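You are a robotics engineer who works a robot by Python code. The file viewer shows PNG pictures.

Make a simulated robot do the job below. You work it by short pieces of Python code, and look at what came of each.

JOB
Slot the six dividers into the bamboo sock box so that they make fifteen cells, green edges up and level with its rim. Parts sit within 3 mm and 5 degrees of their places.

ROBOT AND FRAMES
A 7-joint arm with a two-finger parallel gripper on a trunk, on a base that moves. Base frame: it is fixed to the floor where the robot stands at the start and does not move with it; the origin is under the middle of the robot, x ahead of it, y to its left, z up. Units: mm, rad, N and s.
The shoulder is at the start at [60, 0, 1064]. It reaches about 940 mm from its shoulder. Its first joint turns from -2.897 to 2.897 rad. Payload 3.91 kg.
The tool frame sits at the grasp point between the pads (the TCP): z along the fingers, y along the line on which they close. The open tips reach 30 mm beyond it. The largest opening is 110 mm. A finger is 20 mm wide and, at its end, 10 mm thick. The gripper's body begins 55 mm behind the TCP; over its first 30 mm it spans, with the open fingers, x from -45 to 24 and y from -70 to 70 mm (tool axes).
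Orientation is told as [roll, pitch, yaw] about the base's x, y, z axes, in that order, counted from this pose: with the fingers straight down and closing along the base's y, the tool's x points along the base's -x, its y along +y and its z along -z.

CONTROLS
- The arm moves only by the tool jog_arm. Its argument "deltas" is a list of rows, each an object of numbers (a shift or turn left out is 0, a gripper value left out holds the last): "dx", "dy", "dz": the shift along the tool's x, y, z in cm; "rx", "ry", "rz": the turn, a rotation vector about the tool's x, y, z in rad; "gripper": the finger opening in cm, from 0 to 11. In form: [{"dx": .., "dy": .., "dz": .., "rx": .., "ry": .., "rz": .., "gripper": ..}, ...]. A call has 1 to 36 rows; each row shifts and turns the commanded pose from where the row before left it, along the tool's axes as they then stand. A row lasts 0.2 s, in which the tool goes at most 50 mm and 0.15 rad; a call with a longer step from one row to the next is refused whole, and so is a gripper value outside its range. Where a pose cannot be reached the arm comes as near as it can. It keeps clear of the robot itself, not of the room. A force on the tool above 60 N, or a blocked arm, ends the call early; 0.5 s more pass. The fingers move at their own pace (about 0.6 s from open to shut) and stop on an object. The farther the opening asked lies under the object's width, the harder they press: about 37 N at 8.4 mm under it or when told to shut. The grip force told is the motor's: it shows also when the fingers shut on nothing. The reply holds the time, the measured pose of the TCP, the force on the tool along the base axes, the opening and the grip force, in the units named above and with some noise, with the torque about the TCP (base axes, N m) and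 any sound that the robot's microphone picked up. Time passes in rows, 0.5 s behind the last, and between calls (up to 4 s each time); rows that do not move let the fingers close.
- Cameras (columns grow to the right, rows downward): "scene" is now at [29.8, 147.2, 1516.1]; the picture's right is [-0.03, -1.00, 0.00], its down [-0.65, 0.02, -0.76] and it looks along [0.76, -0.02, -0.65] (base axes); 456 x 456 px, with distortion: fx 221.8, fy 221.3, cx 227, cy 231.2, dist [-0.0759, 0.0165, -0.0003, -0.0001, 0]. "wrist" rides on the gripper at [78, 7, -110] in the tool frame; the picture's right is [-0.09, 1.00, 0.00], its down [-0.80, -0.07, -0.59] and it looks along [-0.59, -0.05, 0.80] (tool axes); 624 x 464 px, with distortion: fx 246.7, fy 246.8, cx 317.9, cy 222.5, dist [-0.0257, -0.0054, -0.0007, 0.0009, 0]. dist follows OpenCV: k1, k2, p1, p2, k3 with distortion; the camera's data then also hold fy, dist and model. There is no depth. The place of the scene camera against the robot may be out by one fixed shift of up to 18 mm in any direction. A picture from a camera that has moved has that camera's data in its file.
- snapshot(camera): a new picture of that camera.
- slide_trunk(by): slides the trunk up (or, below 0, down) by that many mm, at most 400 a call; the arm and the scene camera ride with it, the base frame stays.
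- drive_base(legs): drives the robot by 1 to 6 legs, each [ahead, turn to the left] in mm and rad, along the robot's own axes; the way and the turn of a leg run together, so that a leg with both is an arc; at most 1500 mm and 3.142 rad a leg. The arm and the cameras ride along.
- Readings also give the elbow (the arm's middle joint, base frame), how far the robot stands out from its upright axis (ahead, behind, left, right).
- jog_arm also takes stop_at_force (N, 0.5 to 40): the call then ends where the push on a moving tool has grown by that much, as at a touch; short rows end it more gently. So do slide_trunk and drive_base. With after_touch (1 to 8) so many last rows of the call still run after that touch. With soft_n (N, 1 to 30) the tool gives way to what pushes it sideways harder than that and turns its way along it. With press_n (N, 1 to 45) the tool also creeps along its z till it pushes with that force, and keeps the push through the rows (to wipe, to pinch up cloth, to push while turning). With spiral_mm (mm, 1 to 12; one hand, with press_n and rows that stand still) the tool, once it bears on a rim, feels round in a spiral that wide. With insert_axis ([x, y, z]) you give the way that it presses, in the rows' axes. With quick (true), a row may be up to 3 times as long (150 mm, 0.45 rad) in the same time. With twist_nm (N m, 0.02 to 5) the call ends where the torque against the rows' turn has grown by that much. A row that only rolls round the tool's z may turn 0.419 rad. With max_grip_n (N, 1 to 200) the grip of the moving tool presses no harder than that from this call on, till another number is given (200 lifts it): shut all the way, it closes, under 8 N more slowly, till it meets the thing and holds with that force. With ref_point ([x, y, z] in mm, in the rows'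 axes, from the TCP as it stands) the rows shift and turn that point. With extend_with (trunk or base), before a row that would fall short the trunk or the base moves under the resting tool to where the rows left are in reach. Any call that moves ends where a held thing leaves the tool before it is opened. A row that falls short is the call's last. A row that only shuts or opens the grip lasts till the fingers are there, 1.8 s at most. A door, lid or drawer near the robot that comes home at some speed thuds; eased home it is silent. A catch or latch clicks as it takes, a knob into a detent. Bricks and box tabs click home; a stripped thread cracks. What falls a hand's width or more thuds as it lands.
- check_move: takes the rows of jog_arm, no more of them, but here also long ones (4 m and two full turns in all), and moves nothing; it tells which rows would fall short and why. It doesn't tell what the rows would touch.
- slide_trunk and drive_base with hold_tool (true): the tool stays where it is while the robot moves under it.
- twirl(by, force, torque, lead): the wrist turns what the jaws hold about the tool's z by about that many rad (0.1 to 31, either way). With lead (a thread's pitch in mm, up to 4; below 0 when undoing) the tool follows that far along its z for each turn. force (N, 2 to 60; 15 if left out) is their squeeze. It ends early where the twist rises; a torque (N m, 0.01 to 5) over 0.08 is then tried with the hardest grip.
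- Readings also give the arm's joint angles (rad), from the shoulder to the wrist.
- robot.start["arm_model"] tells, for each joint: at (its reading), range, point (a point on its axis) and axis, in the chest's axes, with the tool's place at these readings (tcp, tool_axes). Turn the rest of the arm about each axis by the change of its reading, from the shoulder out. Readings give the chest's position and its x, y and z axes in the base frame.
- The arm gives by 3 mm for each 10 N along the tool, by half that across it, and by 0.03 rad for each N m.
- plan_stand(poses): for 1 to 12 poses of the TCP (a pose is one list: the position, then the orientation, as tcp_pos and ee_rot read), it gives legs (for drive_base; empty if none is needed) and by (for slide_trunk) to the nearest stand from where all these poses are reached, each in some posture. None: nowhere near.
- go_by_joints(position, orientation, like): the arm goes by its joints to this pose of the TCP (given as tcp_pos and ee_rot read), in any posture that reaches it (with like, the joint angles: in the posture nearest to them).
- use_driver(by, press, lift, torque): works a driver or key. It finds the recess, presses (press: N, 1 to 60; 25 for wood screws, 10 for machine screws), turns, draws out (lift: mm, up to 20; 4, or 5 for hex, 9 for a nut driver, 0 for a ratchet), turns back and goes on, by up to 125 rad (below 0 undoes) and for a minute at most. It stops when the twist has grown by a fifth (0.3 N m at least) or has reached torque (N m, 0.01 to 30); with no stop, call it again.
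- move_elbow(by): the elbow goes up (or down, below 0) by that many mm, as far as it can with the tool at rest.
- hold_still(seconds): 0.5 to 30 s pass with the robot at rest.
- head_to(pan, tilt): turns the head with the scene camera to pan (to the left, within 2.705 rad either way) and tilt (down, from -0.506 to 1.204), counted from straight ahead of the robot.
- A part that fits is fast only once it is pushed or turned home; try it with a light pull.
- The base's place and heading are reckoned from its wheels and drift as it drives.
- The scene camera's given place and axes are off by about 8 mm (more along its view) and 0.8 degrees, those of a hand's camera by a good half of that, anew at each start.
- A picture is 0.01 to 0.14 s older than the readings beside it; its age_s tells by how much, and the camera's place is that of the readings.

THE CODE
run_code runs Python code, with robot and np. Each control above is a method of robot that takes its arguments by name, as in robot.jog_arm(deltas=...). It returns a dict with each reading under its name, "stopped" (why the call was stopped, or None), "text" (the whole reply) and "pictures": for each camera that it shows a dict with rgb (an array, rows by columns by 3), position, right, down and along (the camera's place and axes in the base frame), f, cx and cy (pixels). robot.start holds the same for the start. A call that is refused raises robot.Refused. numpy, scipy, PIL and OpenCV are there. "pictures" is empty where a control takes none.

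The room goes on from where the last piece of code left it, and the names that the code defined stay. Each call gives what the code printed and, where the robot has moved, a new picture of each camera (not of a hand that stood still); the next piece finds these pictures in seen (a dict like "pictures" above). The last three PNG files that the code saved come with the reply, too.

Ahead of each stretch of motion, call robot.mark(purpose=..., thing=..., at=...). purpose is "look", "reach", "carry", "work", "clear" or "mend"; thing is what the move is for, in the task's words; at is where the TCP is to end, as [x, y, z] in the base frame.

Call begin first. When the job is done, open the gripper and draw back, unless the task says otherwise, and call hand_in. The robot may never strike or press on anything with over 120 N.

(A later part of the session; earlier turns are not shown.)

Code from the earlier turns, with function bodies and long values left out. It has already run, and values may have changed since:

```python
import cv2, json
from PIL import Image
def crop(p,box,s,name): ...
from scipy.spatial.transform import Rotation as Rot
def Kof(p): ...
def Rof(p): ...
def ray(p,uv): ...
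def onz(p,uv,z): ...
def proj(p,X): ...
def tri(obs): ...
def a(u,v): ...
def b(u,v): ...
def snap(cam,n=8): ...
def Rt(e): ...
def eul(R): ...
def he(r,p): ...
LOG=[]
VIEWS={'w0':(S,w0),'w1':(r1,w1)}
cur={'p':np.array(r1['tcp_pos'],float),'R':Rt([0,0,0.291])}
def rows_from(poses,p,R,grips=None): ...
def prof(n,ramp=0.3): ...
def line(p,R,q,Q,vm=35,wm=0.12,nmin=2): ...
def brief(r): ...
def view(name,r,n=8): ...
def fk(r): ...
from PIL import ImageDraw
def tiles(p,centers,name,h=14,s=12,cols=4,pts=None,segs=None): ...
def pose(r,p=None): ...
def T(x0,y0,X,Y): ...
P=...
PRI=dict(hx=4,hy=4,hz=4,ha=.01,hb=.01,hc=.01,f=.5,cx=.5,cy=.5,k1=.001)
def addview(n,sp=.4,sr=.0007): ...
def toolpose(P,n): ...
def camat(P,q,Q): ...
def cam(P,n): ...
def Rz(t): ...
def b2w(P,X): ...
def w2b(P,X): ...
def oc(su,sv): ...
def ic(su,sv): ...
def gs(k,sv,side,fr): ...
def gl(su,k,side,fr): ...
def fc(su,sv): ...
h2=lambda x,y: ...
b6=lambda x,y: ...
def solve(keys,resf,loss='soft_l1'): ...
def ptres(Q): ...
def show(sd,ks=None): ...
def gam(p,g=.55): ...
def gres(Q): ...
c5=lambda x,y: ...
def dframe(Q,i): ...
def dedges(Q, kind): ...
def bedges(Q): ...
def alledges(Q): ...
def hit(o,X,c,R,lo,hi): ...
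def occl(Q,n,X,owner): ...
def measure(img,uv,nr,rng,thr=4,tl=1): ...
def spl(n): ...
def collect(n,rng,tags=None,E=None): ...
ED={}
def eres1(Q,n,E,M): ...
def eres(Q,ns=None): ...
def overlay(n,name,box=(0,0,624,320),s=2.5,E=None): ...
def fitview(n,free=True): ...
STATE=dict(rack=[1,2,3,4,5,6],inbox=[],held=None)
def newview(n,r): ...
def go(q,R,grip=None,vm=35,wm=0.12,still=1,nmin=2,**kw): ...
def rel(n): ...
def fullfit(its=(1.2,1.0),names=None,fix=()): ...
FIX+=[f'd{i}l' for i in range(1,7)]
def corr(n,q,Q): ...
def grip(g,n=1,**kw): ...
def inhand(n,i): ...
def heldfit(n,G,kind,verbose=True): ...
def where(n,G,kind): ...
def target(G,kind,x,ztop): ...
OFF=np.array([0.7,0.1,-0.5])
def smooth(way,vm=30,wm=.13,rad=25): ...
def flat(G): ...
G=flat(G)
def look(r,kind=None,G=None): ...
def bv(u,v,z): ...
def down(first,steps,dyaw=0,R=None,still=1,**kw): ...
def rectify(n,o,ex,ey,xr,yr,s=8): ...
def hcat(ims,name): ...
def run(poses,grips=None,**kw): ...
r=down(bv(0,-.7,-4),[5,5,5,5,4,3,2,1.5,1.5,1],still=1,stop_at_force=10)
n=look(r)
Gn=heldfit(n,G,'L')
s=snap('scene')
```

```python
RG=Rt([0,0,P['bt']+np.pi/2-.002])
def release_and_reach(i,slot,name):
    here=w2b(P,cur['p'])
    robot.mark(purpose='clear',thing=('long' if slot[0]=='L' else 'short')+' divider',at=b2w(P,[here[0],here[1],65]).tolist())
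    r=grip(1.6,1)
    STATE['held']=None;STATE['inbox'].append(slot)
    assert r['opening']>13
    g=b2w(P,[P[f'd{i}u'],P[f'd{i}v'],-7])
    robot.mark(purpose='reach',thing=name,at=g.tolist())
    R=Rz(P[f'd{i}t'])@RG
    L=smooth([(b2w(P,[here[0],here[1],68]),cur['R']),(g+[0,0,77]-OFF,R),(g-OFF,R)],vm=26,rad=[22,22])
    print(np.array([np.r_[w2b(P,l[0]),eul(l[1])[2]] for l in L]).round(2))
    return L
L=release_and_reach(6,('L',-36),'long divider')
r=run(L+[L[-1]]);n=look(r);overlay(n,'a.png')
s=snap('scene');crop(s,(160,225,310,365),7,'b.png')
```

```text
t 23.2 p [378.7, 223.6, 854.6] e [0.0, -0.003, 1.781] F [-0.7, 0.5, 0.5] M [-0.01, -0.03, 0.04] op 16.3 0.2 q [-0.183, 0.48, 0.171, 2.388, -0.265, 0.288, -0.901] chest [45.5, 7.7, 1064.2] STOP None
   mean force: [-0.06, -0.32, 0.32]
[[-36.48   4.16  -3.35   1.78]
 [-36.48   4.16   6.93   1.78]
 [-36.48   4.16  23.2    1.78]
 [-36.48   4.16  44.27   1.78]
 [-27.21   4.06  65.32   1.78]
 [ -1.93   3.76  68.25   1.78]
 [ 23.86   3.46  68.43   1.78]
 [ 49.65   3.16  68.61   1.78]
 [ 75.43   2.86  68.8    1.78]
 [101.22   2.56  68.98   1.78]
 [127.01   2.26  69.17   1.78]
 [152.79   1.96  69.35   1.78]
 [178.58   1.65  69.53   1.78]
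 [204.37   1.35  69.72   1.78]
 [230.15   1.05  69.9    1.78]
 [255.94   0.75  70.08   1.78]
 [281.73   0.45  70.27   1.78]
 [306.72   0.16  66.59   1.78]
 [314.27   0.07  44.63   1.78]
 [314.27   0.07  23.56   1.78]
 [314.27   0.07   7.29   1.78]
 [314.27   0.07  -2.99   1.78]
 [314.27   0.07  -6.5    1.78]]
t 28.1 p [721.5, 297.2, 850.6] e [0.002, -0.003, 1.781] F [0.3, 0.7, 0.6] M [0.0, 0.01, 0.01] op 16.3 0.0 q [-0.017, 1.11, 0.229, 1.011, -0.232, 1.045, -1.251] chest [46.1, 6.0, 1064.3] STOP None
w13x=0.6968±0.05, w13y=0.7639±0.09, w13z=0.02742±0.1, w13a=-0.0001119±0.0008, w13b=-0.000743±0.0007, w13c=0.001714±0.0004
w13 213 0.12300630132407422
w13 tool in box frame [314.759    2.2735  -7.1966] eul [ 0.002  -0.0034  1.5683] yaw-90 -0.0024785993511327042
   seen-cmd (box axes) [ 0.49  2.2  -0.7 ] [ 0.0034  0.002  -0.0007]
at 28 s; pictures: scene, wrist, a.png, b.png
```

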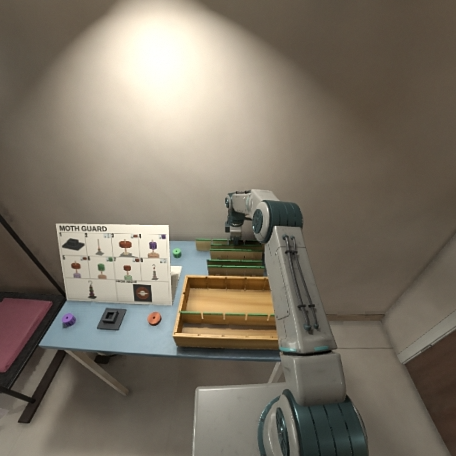

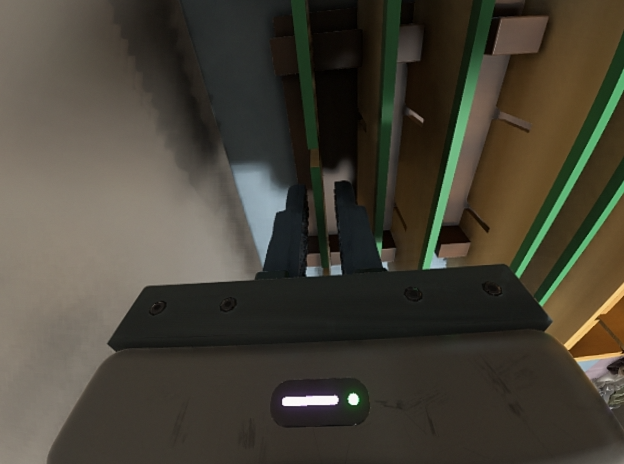

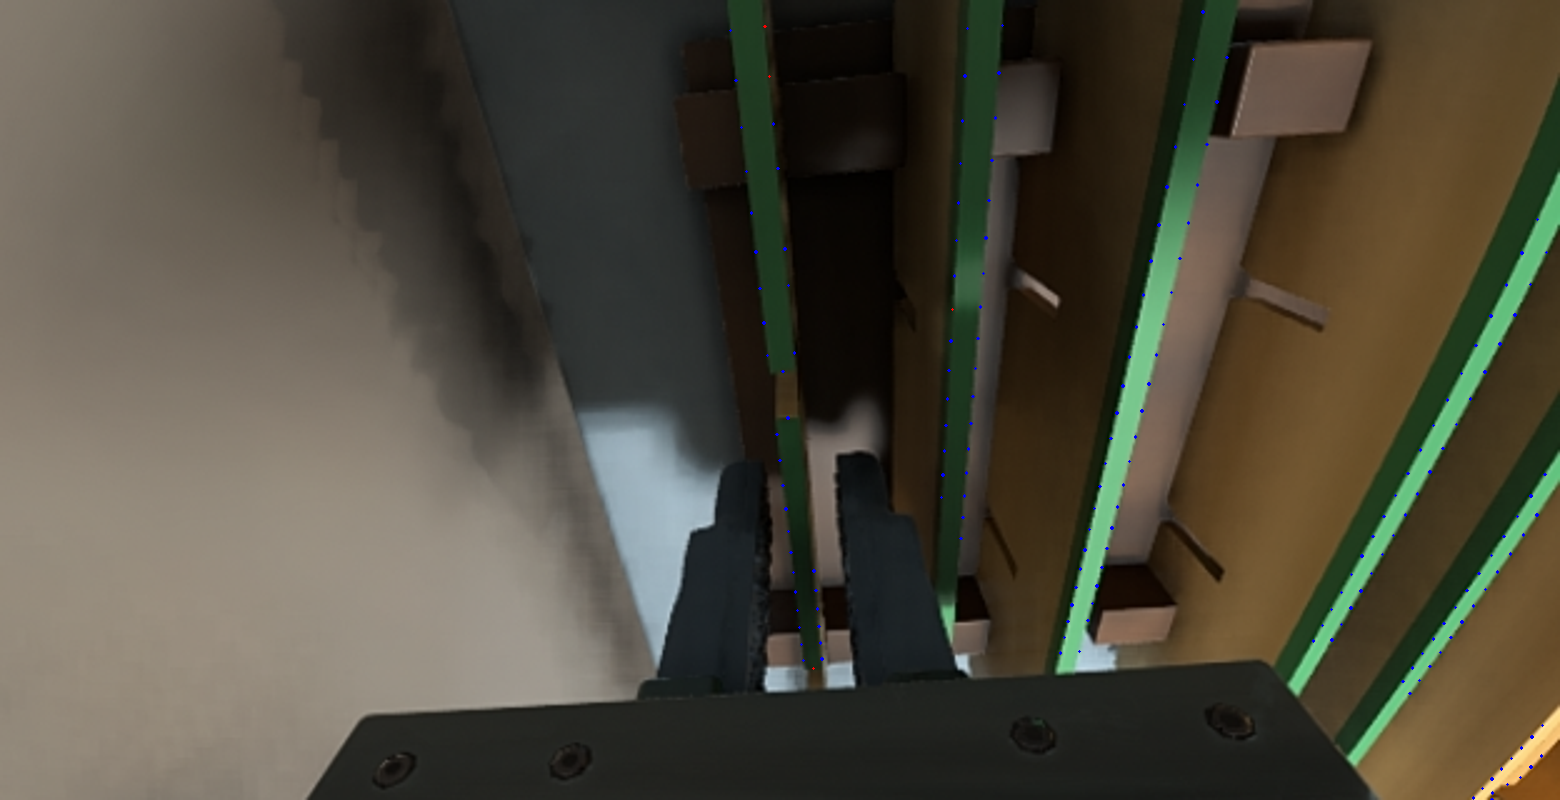

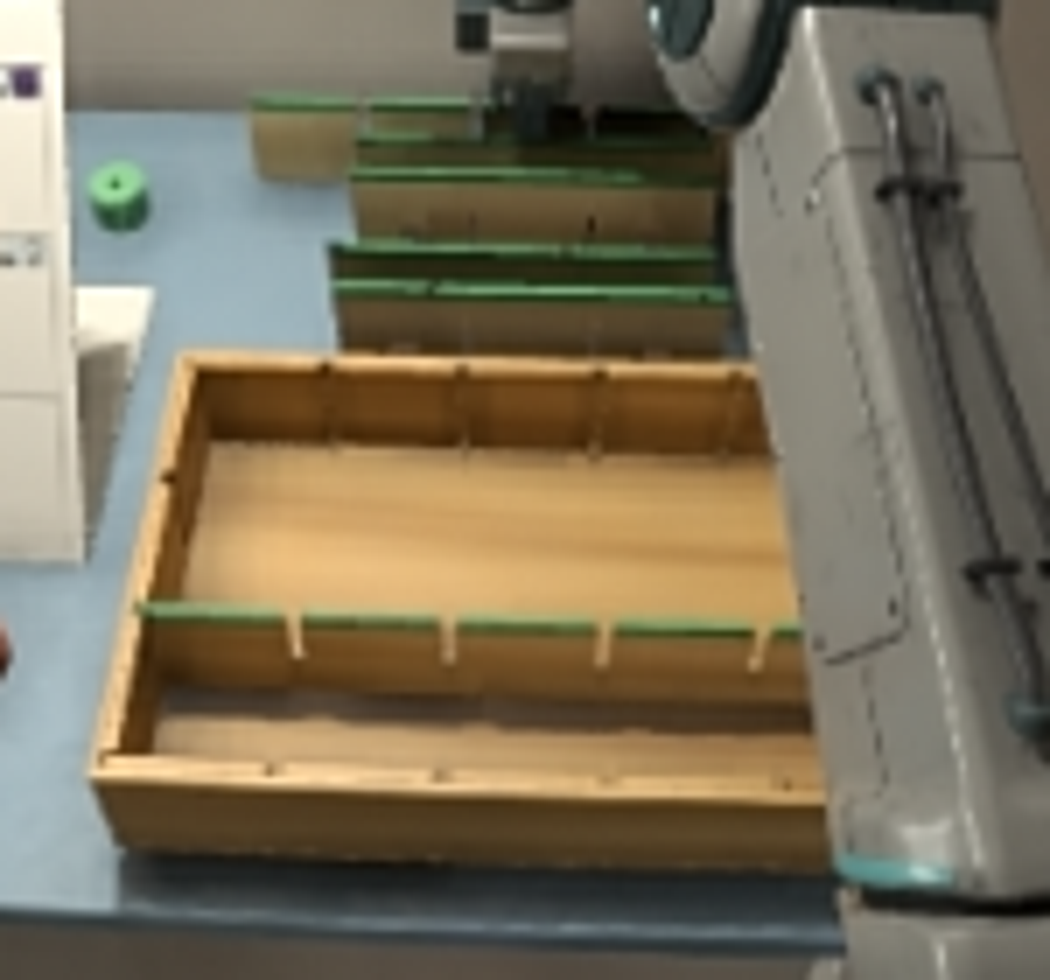

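```python
r=grip(0.0,2);STATE['rack'].remove(6);STATE['held']='L'
n=look(r);G0=inhand(n,6);G=heldfit(n,G0,'L');where(n,G,'L')
assert 2<r['opening']<5
def nominal(G):
    F=flat(G);return F[0]+[0,.1,0],F[1]@Rz(.0035)
G=nominal(G)
q,Q=target(G,'L',36,69+5);E=bv(.4,-1.6,-1.5);Q=Rz(-.002)@Q
robot.mark(purpose='carry',thing='long divider',at=target(G,'L',36,0)[0].tolist())
up=cur['p']+[0,0,92];ov,_=target(G,'L',36,69+20)
L=smooth([(up,cur['R']),(ov-E,Q),(q-E,Q)],vm=28,rad=[20,20]);print(np.array([w2b(P,l[0]) for l in L]).round(1))
r=run(L+[L[-1]]);n=look(r);Gn=heldfit(n,G,'L');X=where(n,Gn,'L')
s=snap('scene');crop(s,(160,225,310,365),7,'b.png')
```

```text
t 28.9 p [721.5, 297.2, 850.4] e [0.002, -0.003, 1.781] F [0.3, -0.8, 0.1] M [0.03, -0.01, -0.01] op 3.4 37.0 q [-0.017, 1.11, 0.229, 1.011, -0.234, 1.045, -1.251] chest [46.1, 5.9, 1064.3] STOP None
   mean force: [0.39, 0.18, 0.26]
w14x=0.8639±0.2, w14y=1.151±0.5, w14z=-0.3843±0.3, w14a=0.00169±0.001, w14b=-0.002621±0.001, w14c=0.001421±0.001
w14 183 0.10882010064772896
w14 tool in box frame [315.0978   2.256   -7.6558] eul [-0.0007 -0.0036  1.5687] yaw-90 -0.002051836808774077
   seen-cmd (box axes) [ 0.83  2.18 -1.16] [ 0.0036 -0.0007 -0.0003]
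held: lateral,length,yaw change [ 0.0635 -0.0392  0.0005] n 74 res by side [-0.06, 0.0] rms 0.37 in tool [ 2.2532  0.0486 -6.1538] [-1.      0.0028  0.0036]
bottom ends [ 315.18 -181.67  -70.51] [314.9  181.63 -70.51] bottom mid [315.04  -0.02 -70.51] top mid [315.04  -0.02  -1.51]
[[314.3   0.1  -1.6]
 [314.3   0.1  12.4]
 [314.3   0.1  33.7]
 [314.3   0.1  59.3]
 [305.8   0.2  83. ]
 [279.5   0.5  85.4]
 [252.9   0.9  85.2]
 [226.2   1.3  85.1]
 [199.6   1.6  85. ]
 [173.    2.   84.9]
 [146.3   2.4  84.8]
 [119.7   2.7  84.7]
 [ 93.    3.1  84.6]
 [ 67.4   3.4  84.5]
 [ 46.2   3.7  83.3]
 [ 36.3   3.9  74.2]
 [ 35.7   3.9  69.4]]
t 32.6 p [447.4, 241.0, 926.0] e [0.002, -0.003, 1.781] F [-0.3, -0.1, -0.6] M [-0.04, -0.02, -0.02] op 3.4 37.2 q [-0.017, 0.403, 0.288, 2.157, -0.192, 0.604, -1.049] chest [46.1, 6.0, 1064.3] STOP None
w15x=0.2593±0.04, w15y=-0.02677±0.04, w15z=-0.7895±0.02, w15a=-0.000367±0.0003, w15b=0.001802±0.0002, w15c=0.001686±0.0002
w15 592 0.06603672536560298
w15 tool in box frame [35.682   3.7292 68.682 ] eul [ 0.0026 -0.0031  1.569 ] yaw-90 -0.001805576573645551
   seen-cmd (box axes) [-0.03 -0.15 -0.67] [-0.0005  0.0026  0.0037]
held: lateral,length,yaw change [ 0.1253 -0.0503 -0.0032] n 78 res by side [0.0, 0.04] rms 0.26 in tool [ 2.303  -0.0254 -6.154 ] [-1.      0.0003  0.0036]
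bottom ends [  35.26 -180.27    5.92] [ 35.82 183.02   5.74] bottom mid [35.54  1.37  5.83] top mid [35.72  1.41 74.83]
at 33 s; pictures: scene, wrist, b.png
```

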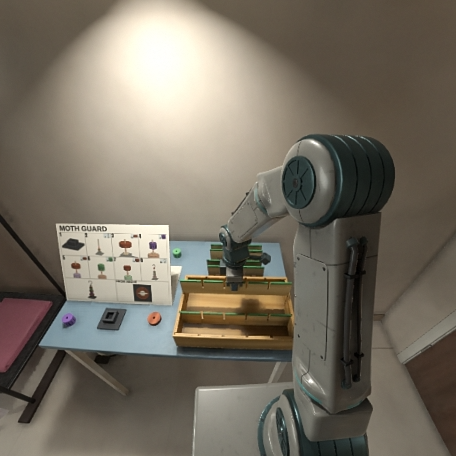

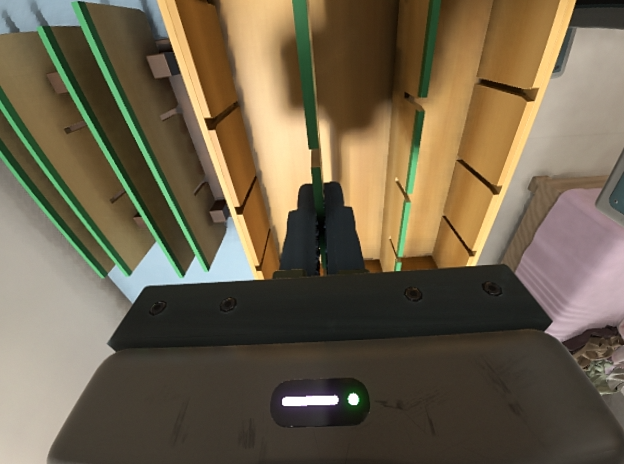

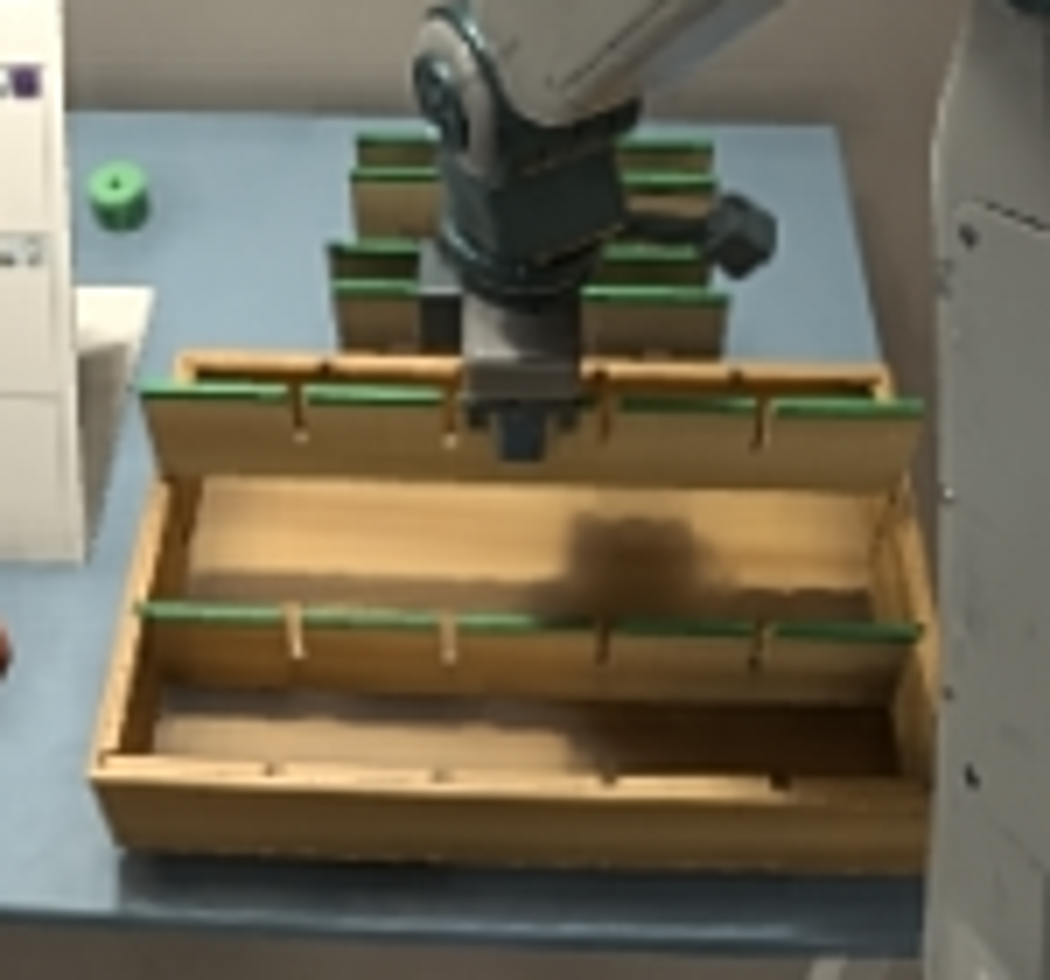

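```python
r=down(bv(.2,-1.2,-1.8),[1.8],still=1);n=look(r);Gn=heldfit(n,G,'L');X=where(n,Gn,'L')
```

```text
t 33.3 p [449.4, 239.1, 924.0] e [0.002, -0.003, 1.781] F [-0.2, 0.4, -0.4] M [-0.02, -0.02, 0.03] op 3.4 37.3 q [-0.017, 0.412, 0.286, 2.157, -0.195, 0.597, -1.047] chest [46.2, 6.0, 1064.3] STOP None
w16x=0.5786±0.04, w16y=0.1609±0.04, w16z=-0.6908±0.02, w16a=2.051e-05±0.0003, w16b=0.0001275±0.0002, w16c=0.002174±0.0002
w16 575 0.06485163671242791
w16 tool in box frame [36.8638  3.0352 65.3215] eul [ 0.0022 -0.0035  1.5684] yaw-90 -0.002411244281026681
   seen-cmd (box axes) [ 0.96  0.36 -0.43] [-0.0002  0.0022  0.0031]
held: lateral,length,yaw change [ 0.118  -0.0499 -0.0032] n 78 res by side [-0.05, 0.04] rms 0.26 in tool [ 2.3027 -0.0181 -6.154 ] [-1.      0.0003  0.0036]
bottom ends [  36.36 -180.95    2.5 ] [ 37.11 182.35   2.44] bottom mid [36.74  0.7   2.47] top mid [36.89  0.71 71.47]
at 33 s; pictures: scene, wrist
```

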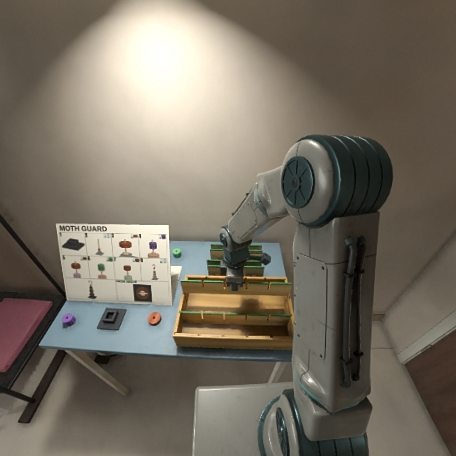

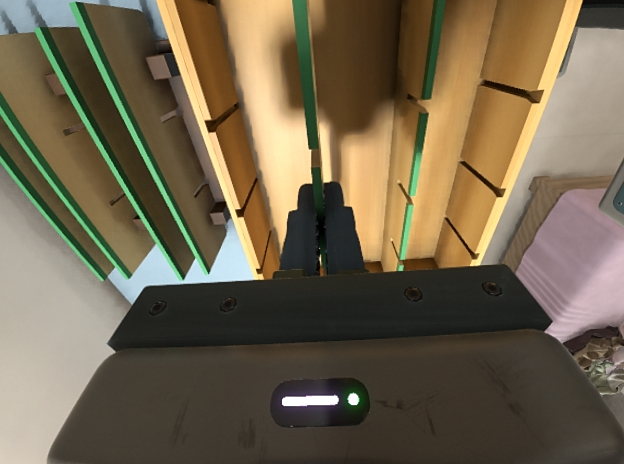

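```python
r=down(bv(-.5,-.7,-1),[1.5,2,2,2,3,4,4],dyaw=.001,still=0,stop_at_force=7);n=look(r);Gn=heldfit(n,G,'L');X=where(n,Gn,'L')
s=snap('scene');crop(s,(160,255,310,365),7,'b.png')
```

```text
t 35.3 p [449.7, 238.3, 905.3] e [0.001, -0.004, 1.784] F [-0.2, 0.7, -0.9] M [0.01, 0.03, 0.04] op 3.4 36.9 q [-0.033, 0.452, 0.269, 2.166, -0.218, 0.548, -1.03] chest [46.1, 6.0, 1064.3] STOP None
w17x=0.2274±0.04, w17y=0.009323±0.03, w17z=-0.8546±0.02, w17a=-0.0008214±0.0003, w17b=0.0009351±0.0002, w17c=-0.0004701±0.0002
w17 515 0.056671454898974065
w17 tool in box frame [36.3663  2.9487 46.6741] eul [ 0.0022 -0.0028  1.5691] yaw-90 -0.0017322085767241813
   seen-cmd (box axes) [0.96 0.97 0.42] [-0.0008  0.0022  0.0028]
held: lateral,length,yaw change [ 0.1089 -0.0478 -0.0018] n 78 res by side [0.05, -0.05] rms 0.25 in tool [ 2.3006 -0.0091 -6.154 ] [-1.      0.0017  0.0036]
bottom ends [  36.22 -181.07  -16.03] [ 36.25 182.22 -16.32] bottom mid [ 36.23   0.58 -16.18] top mid [36.38  0.63 52.82]
at 35 s; pictures: scene, wrist, b.png
```

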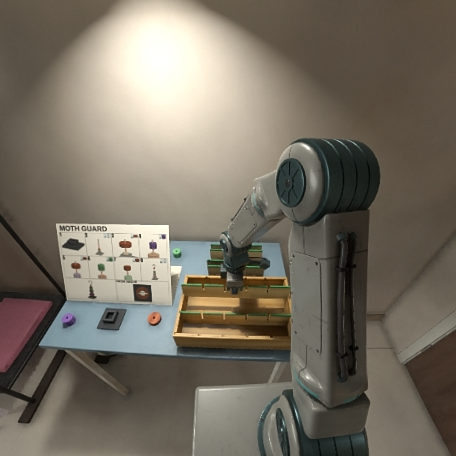

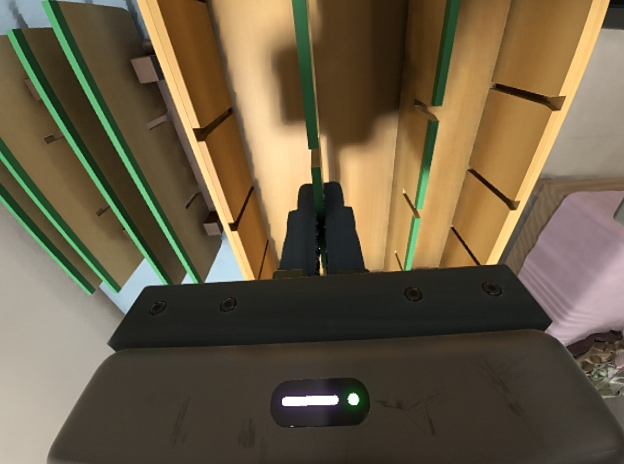

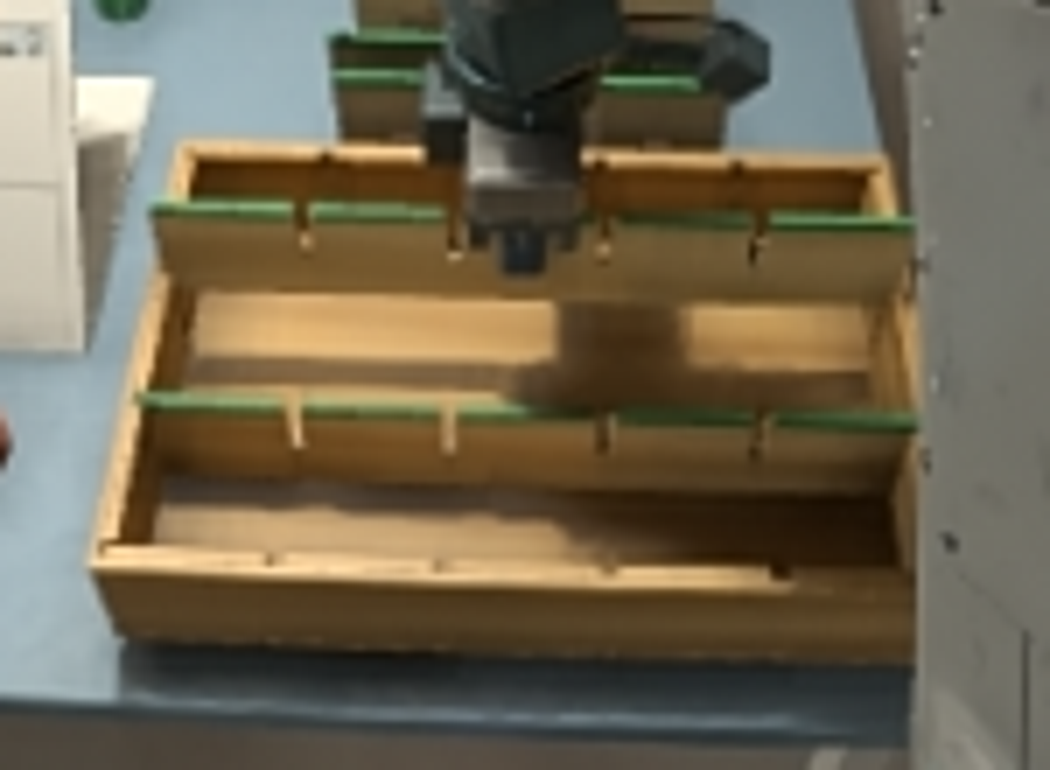

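```python
r=down(bv(-.2,-.8,-4),[5]*8+[4,2.5,1.5,1.2,1],still=1,stop_at_force=10);n=look(r);Gn=heldfit(n,G,'L');X=where(n,Gn,'L')
s=snap('scene');crop(s,(160,255,310,365),7,'b.png')
```

```text
t 38.4 p [449.2, 238.3, 853.2] e [0.001, -0.004, 1.784] F [-3.8, 0.2, 6.8] M [0.46, 0.12, 0.07] op 3.4 37.1 q [-0.079, 0.574, 0.213, 2.175, -0.276, 0.417, -0.981] chest [45.7, 7.1, 1063.9] STOP None
w18x=0.5112±0.04, w18y=-0.9129±0.03, w18z=-1.04±0.02, w18a=-0.001555±0.0005, w18b=0.0003219±0.0003, w18c=-0.0001006±0.0003
w18 272 0.06279990119057186
w18 tool in box frame [36.2734  2.21   -6.138 ] eul [ 0.0016 -0.0027  1.5699] yaw-90 -0.0008884480316129206
   seen-cmd (box axes) [1.07 1.04 1.81] [-0.0009  0.0016  0.0036]
held: lateral,length,yaw change [ 0.1465  0.0369 -0.0039] n 78 res by side [0.12, -0.06] rms 0.23 in tool [ 2.2158 -0.0464 -6.1537] [-1.     -0.0004  0.0036]
bottom ends [  35.98 -181.73  -68.82] [ 36.45 181.56 -69.16] bottom mid [ 36.22  -0.09 -68.99] top mid [36.33 -0.02  0.01]
at 38 s; pictures: scene, wrist, b.png
```

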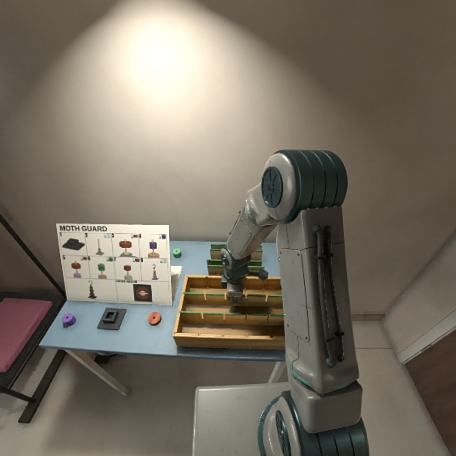

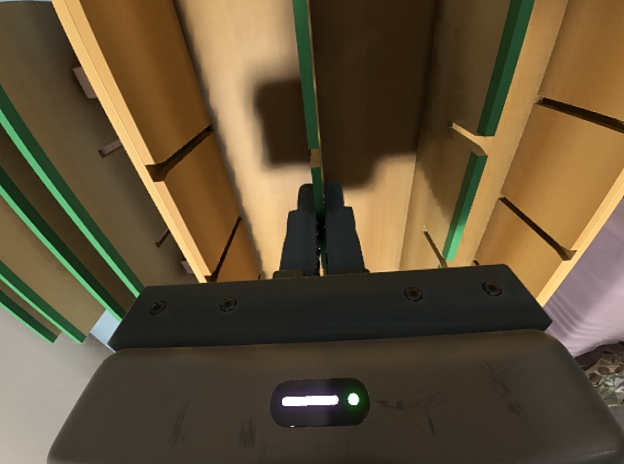

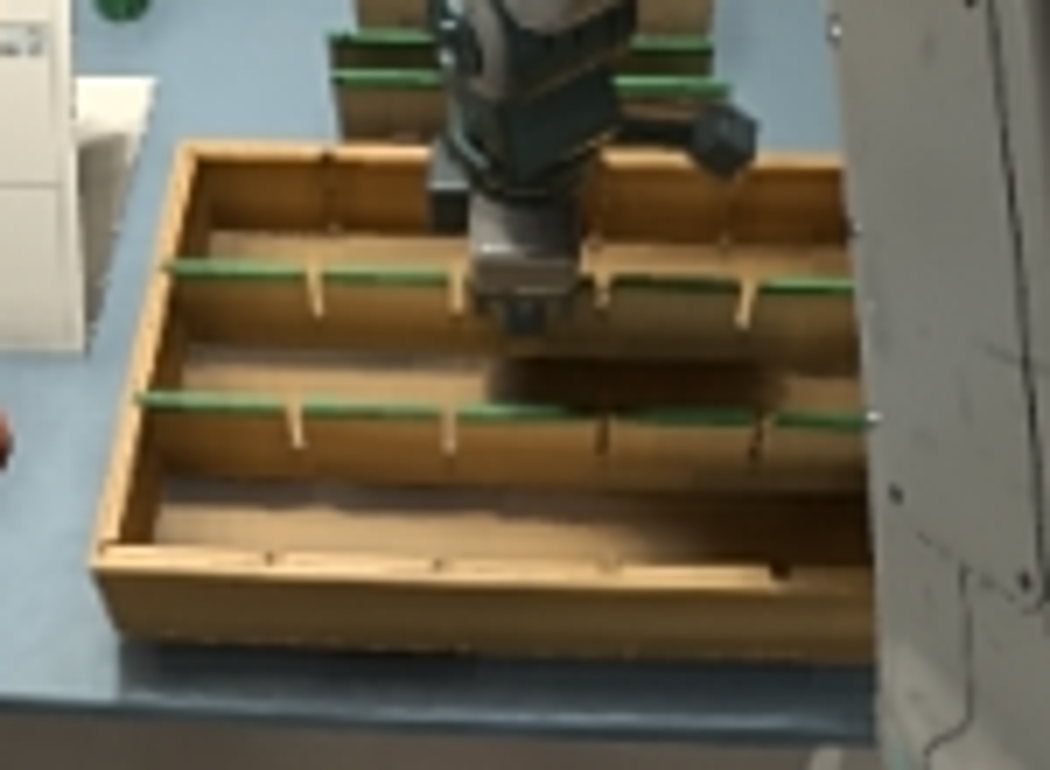

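```python
P.update(sw=4.8,rv=0.,ri=65.,ro=81.,rz=-50.)
_ded=dedges
def dedges(Q,kind):
    E=_ded(Q,kind)
    if kind=='S':
        for y in(-36,36):
            for k in(-1,1):
                for x,tg in((-2,'slot-'),(2,'slot+')):E.append((tg,[x,y+k*Q['sw']/2,-35],[x,y+k*Q['sw']/2,-63]))
    return E
_all=alledges
def alledges(Q):
    tags,X=_all(Q);E=[]
    for u in(180,210,240,270,300):
        for v in(-Q['ro'],-Q['ri'],Q['ri'],Q['ro']):E.append([[u-10,v+Q['rv'],Q['rz']],[u+10,v+Q['rv'],Q['rz']]])
    return tags+[('rack','comb')]*len(E),np.concatenate([X,b2w(Q,np.array(E))])
_col=collect
def collect(n,rng):
    tags,E=alledges(P);M=_col(n,rng,tags,E);cb=w2b(P,cam(P,n)['position']);keep=[]
    for m in M:
        ow,tg=tags[int(m[0])]
        keep.append(not tg.startswith('slot') or (cb[0]-P[f'd{ow}u'])*(1 if tg[-1]=='+' else -1)>20)
    return M[np.array(keep)]
hh=lambda x,y:np.array([x/2.5-.5,y/2.5-.5])
c13=cam(P,'w13')
for z in(-48,-50,-52):print(z,[w2b(P,onz(c13,hh(*u),P['bz']+z)).round(1)[:2] for u in[(1250,43),(1372,41),(1232,136),(1346,131),(1097,614),(1175,609),(1168,637)]])
```

```text
-48 [array([222.5, -79.8]), array([198.2, -79.3]), array([221.7, -64.4]), array([197.9, -64.1]), array([224. ,  65.3]), array([198.9,  65.6]), array([197.7,  78.3])]
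-50 [array([221.4, -79.8]), array([196.7, -79.3]), array([220.5, -64.3]), array([196.4, -63.9]), array([222.8,  67.2]), array([197.4,  67.5]), array([196.2,  80.4])]
-52 [array([220.2, -79.9]), array([195.2, -79.3]), array([219.3, -64.1]), array([194.8, -63.7]), array([221.7,  69.1]), array([195.8,  69.5]), array([194.6,  82.5])]
at 38 s; pictures: none, as the robot has not moved
```

```python
import time;t0=time.time()
P.update(ri=64.5,ro=79.5,rz=-48.5)
use=['w0','w1','w2','w3','w4','w5','w8','w13','w15','w17']
def subfit(use,keys,its=(1.8,1.)):
    for rng in its:
        for n in use:ED[n]=collect(n,rng)
        sd=solve(keys+[n+k for n in use for k in 'xyzabc'],lambda Q:np.r_[gres(Q),eres(Q,use)],loss='soft_l1')
    show(sd,keys);print({n:(len(ED[n]),round(float(np.median(np.abs(eres1(P,n,alledges(P)[1],ED[n])))),3)) for n in use})
gk=[k for k in P if not(k[0]=='w' and k[1].isdigit()) and k not in FIX+['D']]
for n in use:
    for k in 'abc':PRI[n+k]=max(PRI[n+k],.001)
subfit(use,gk);print(time.time()-t0)
overlay('w13','a.png');overlay('w15','b.png')
```

```text
bx=414.9±0.2, by=227.4±0.2, bz=858.8±3, bt=0.2139±0.0009, A=115.8±0.09, B=187.8±0.1, t1=4.84±0.04, t2=4.981±0.03, pu=71.86±0.1, pv=71.97±0.06, gm=8.286±0.04, g=4.755±0.04, hx=0.3512±0.2, hy=-2.749±0.1, hz=3.523±3, ha=-0.006055±0.0004, hb=-0.0001515±0.0007, hc=-0.0005311±0.0009, f=0.4504±0.2, cx=-0.5113±0.1, cy=-0.306±0.2, k1=-9.493e-05±0.0001, tz=26.44±3, tw=9.559±0.09, sx=23.2±1, sz=-66.77±3, s1=24.87±0.5, s2=45.33±1, eb=0.05961±0.008, T=4.335±0.02, LL=362.9±0.4, LS=220.5±0.2, sm=8.309±0.07, d1u=164.8±0.1, d1v=-0.1332±0.06, d1t=-0.0002903±0.0003, d2u=194.9±0.1, d2v=7.208±0.07, d2t=-0.007743±0.0004, d3u=224.6±0.2, d3v=-0.1817±0.08, d3t=-8.518e-05±0.0004, d4u=254.7±0.2, d4v=-0.01392±0.07, d4t=-0.0003388±0.0004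, d5u=284.6±0.2, d5v=-0.04727±0.1, d5t=-0.0003139±0.0005, d6u=314.5±0.2, d6v=-0.08016±0.09, d6t=0.0001779±0.0005, dz=-1.575±0.04, sw=4.845±0.06, rv=0.3943±0.3, ri=64.36±0.2, ro=79.81±0.2, rz=-48.74±0.5
{'w0': (477, 0.072), 'w1': (463, 0.098), 'w2': (754, 0.069), 'w3': (816, 0.091), 'w4': (498, 0.106), 'w5': (371, 0.118), 'w8': (541, 0.066), 'w13': (276, 0.116), 'w15': (625, 0.071), 'w17': (538, 0.059)}
10.09389877319336
at 38 s; pictures: a.png, b.png
```

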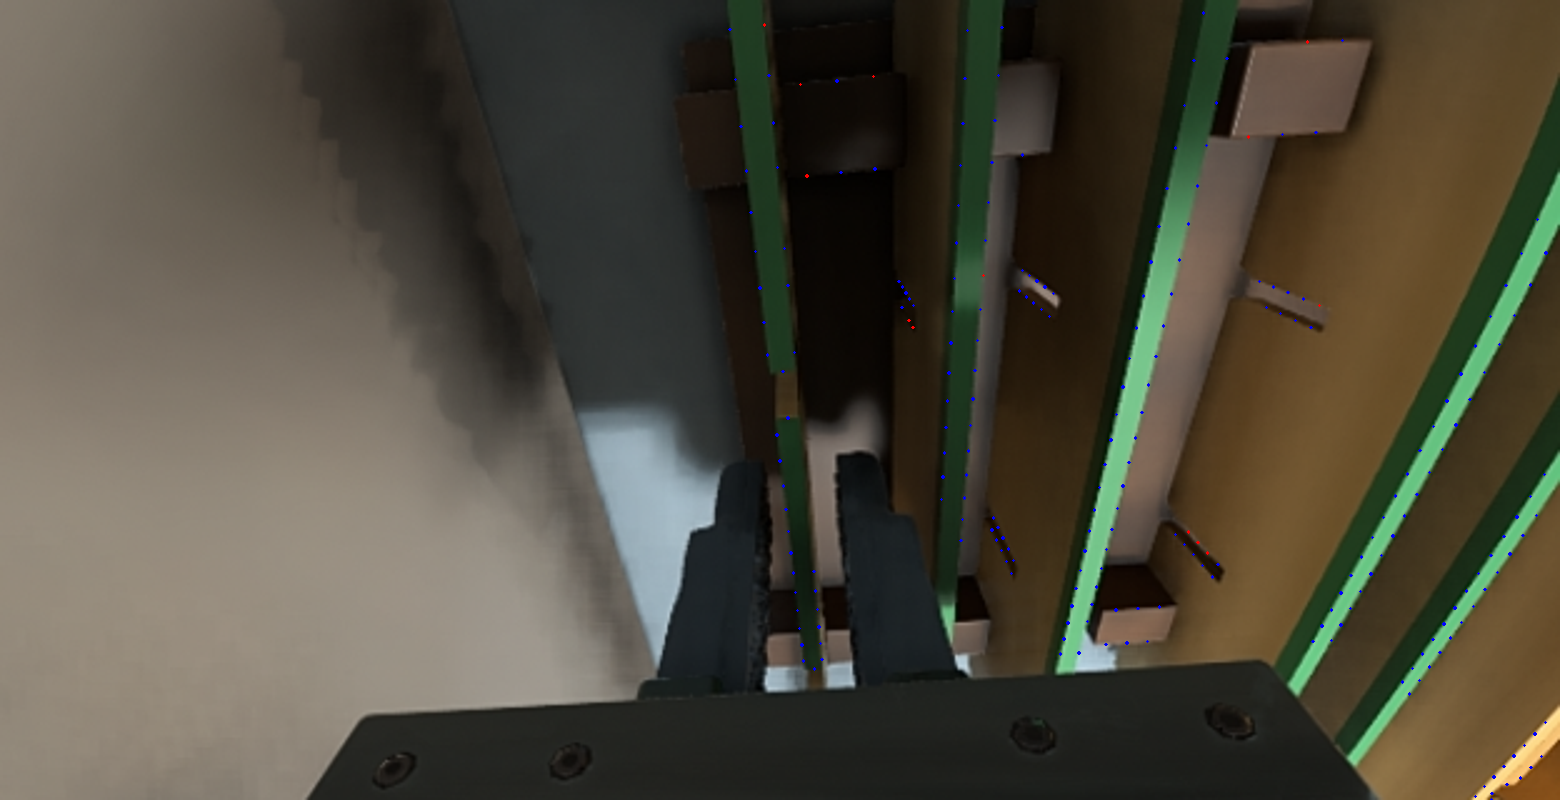

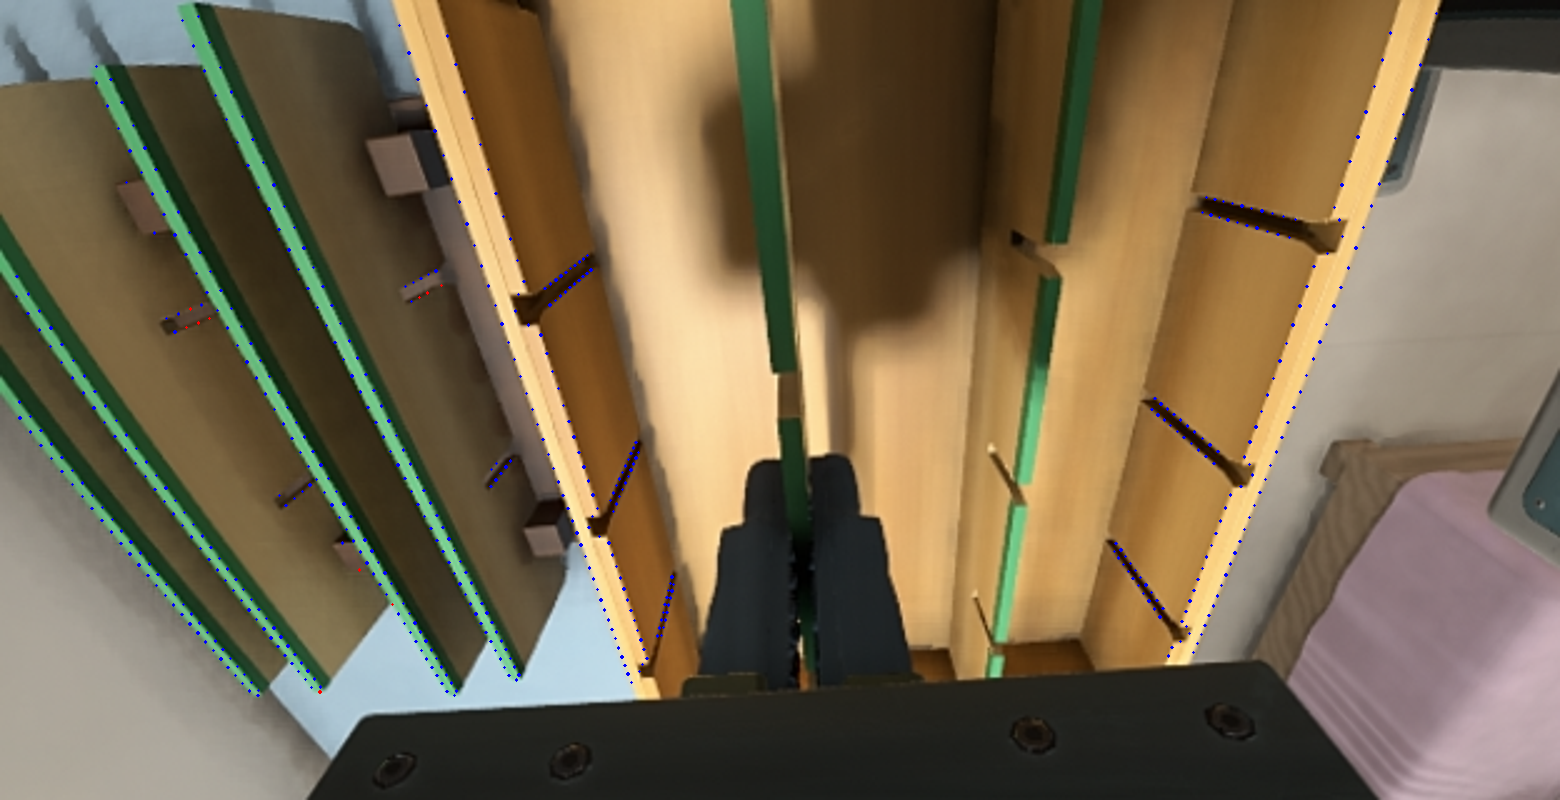

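```python
RG=Rt([0,0,P['bt']+np.pi/2-.002]);OFF=bv(.6,1.2,-.6)
L=release_and_reach(5,('L',36),'short divider')
r=run(L+[L[-1]]);n=look(r);overlay(n,'a.png');npre=n;print(inhand(n,5))
s=snap('scene');crop(s,(160,225,310,365),7,'b.png')
```

```text
t 39.4 p [450.3, 238.0, 852.7] e [-0.001, -0.004, 1.784] F [-0.8, 0.3, 0.0] M [-0.02, 0.0, 0.0] op 16.4 0.0 q [-0.08, 0.574, 0.211, 2.173, -0.276, 0.419, -0.979] chest [46.6, 7.8, 1064.1] STOP None
   mean force: [-0.53, 0.22, 0.64]
[[ 35.19   1.25  -4.53   1.78]
 [ 35.19   1.25   7.26   1.78]
 [ 35.19   1.25  25.48   1.78]
 [ 35.29   1.24  48.15   1.78]
 [ 48.37   1.11  66.96   1.78]
 [ 73.01   0.87  68.4    1.78]
 [ 97.77   0.62  68.65   1.78]
 [122.54   0.37  68.91   1.78]
 [147.3    0.12  69.17   1.78]
 [172.06  -0.13  69.43   1.78]
 [196.83  -0.37  69.69   1.78]
 [221.59  -0.62  69.95   1.78]
 [246.35  -0.87  70.21   1.78]
 [271.01  -1.12  69.22   1.78]
 [283.89  -1.25  50.36   1.78]
 [283.98  -1.25  27.68   1.78]
 [283.98  -1.25   9.46   1.78]
 [283.98  -1.25  -2.32   1.78]
 [283.98  -1.25  -6.4    1.78]]
t 43.7 p [693.1, 286.4, 854.8] e [0.001, -0.004, 1.784] F [-0.9, 1.6, 0.6] M [0.03, -0.02, -0.01] op 16.4 0.1 q [0.007, 1.018, 0.25, 1.201, -0.257, 0.955, -1.216] chest [46.6, 7.7, 1064.1] STOP None
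w19x=0.3446±0.05, w19y=-0.8332±0.09, w19z=-0.5446±0.1, w19a=-0.0009726±0.0007, w19b=-0.0009093±0.0006, w19c=-0.00022±0.0005
w19 251 0.12303282091168448
w19 tool in box frame [284.5666  -1.1898  -4.712 ] eul [ 0.0018 -0.0017  1.5703] yaw-90 -0.000545639418506827
   seen-cmd (box axes) [0.59 0.06 1.69] [0.0017 0.0018 0.0018]
(array([-1.148 , -0.0049, -3.1349]), array([[-0.0002, -1.    , -0.0017],
       [-1.    ,  0.0002,  0.0018],
       [-0.0018,  0.0017, -1.    ]]))
at 44 s; pictures: scene, wrist, a.png, b.png
```

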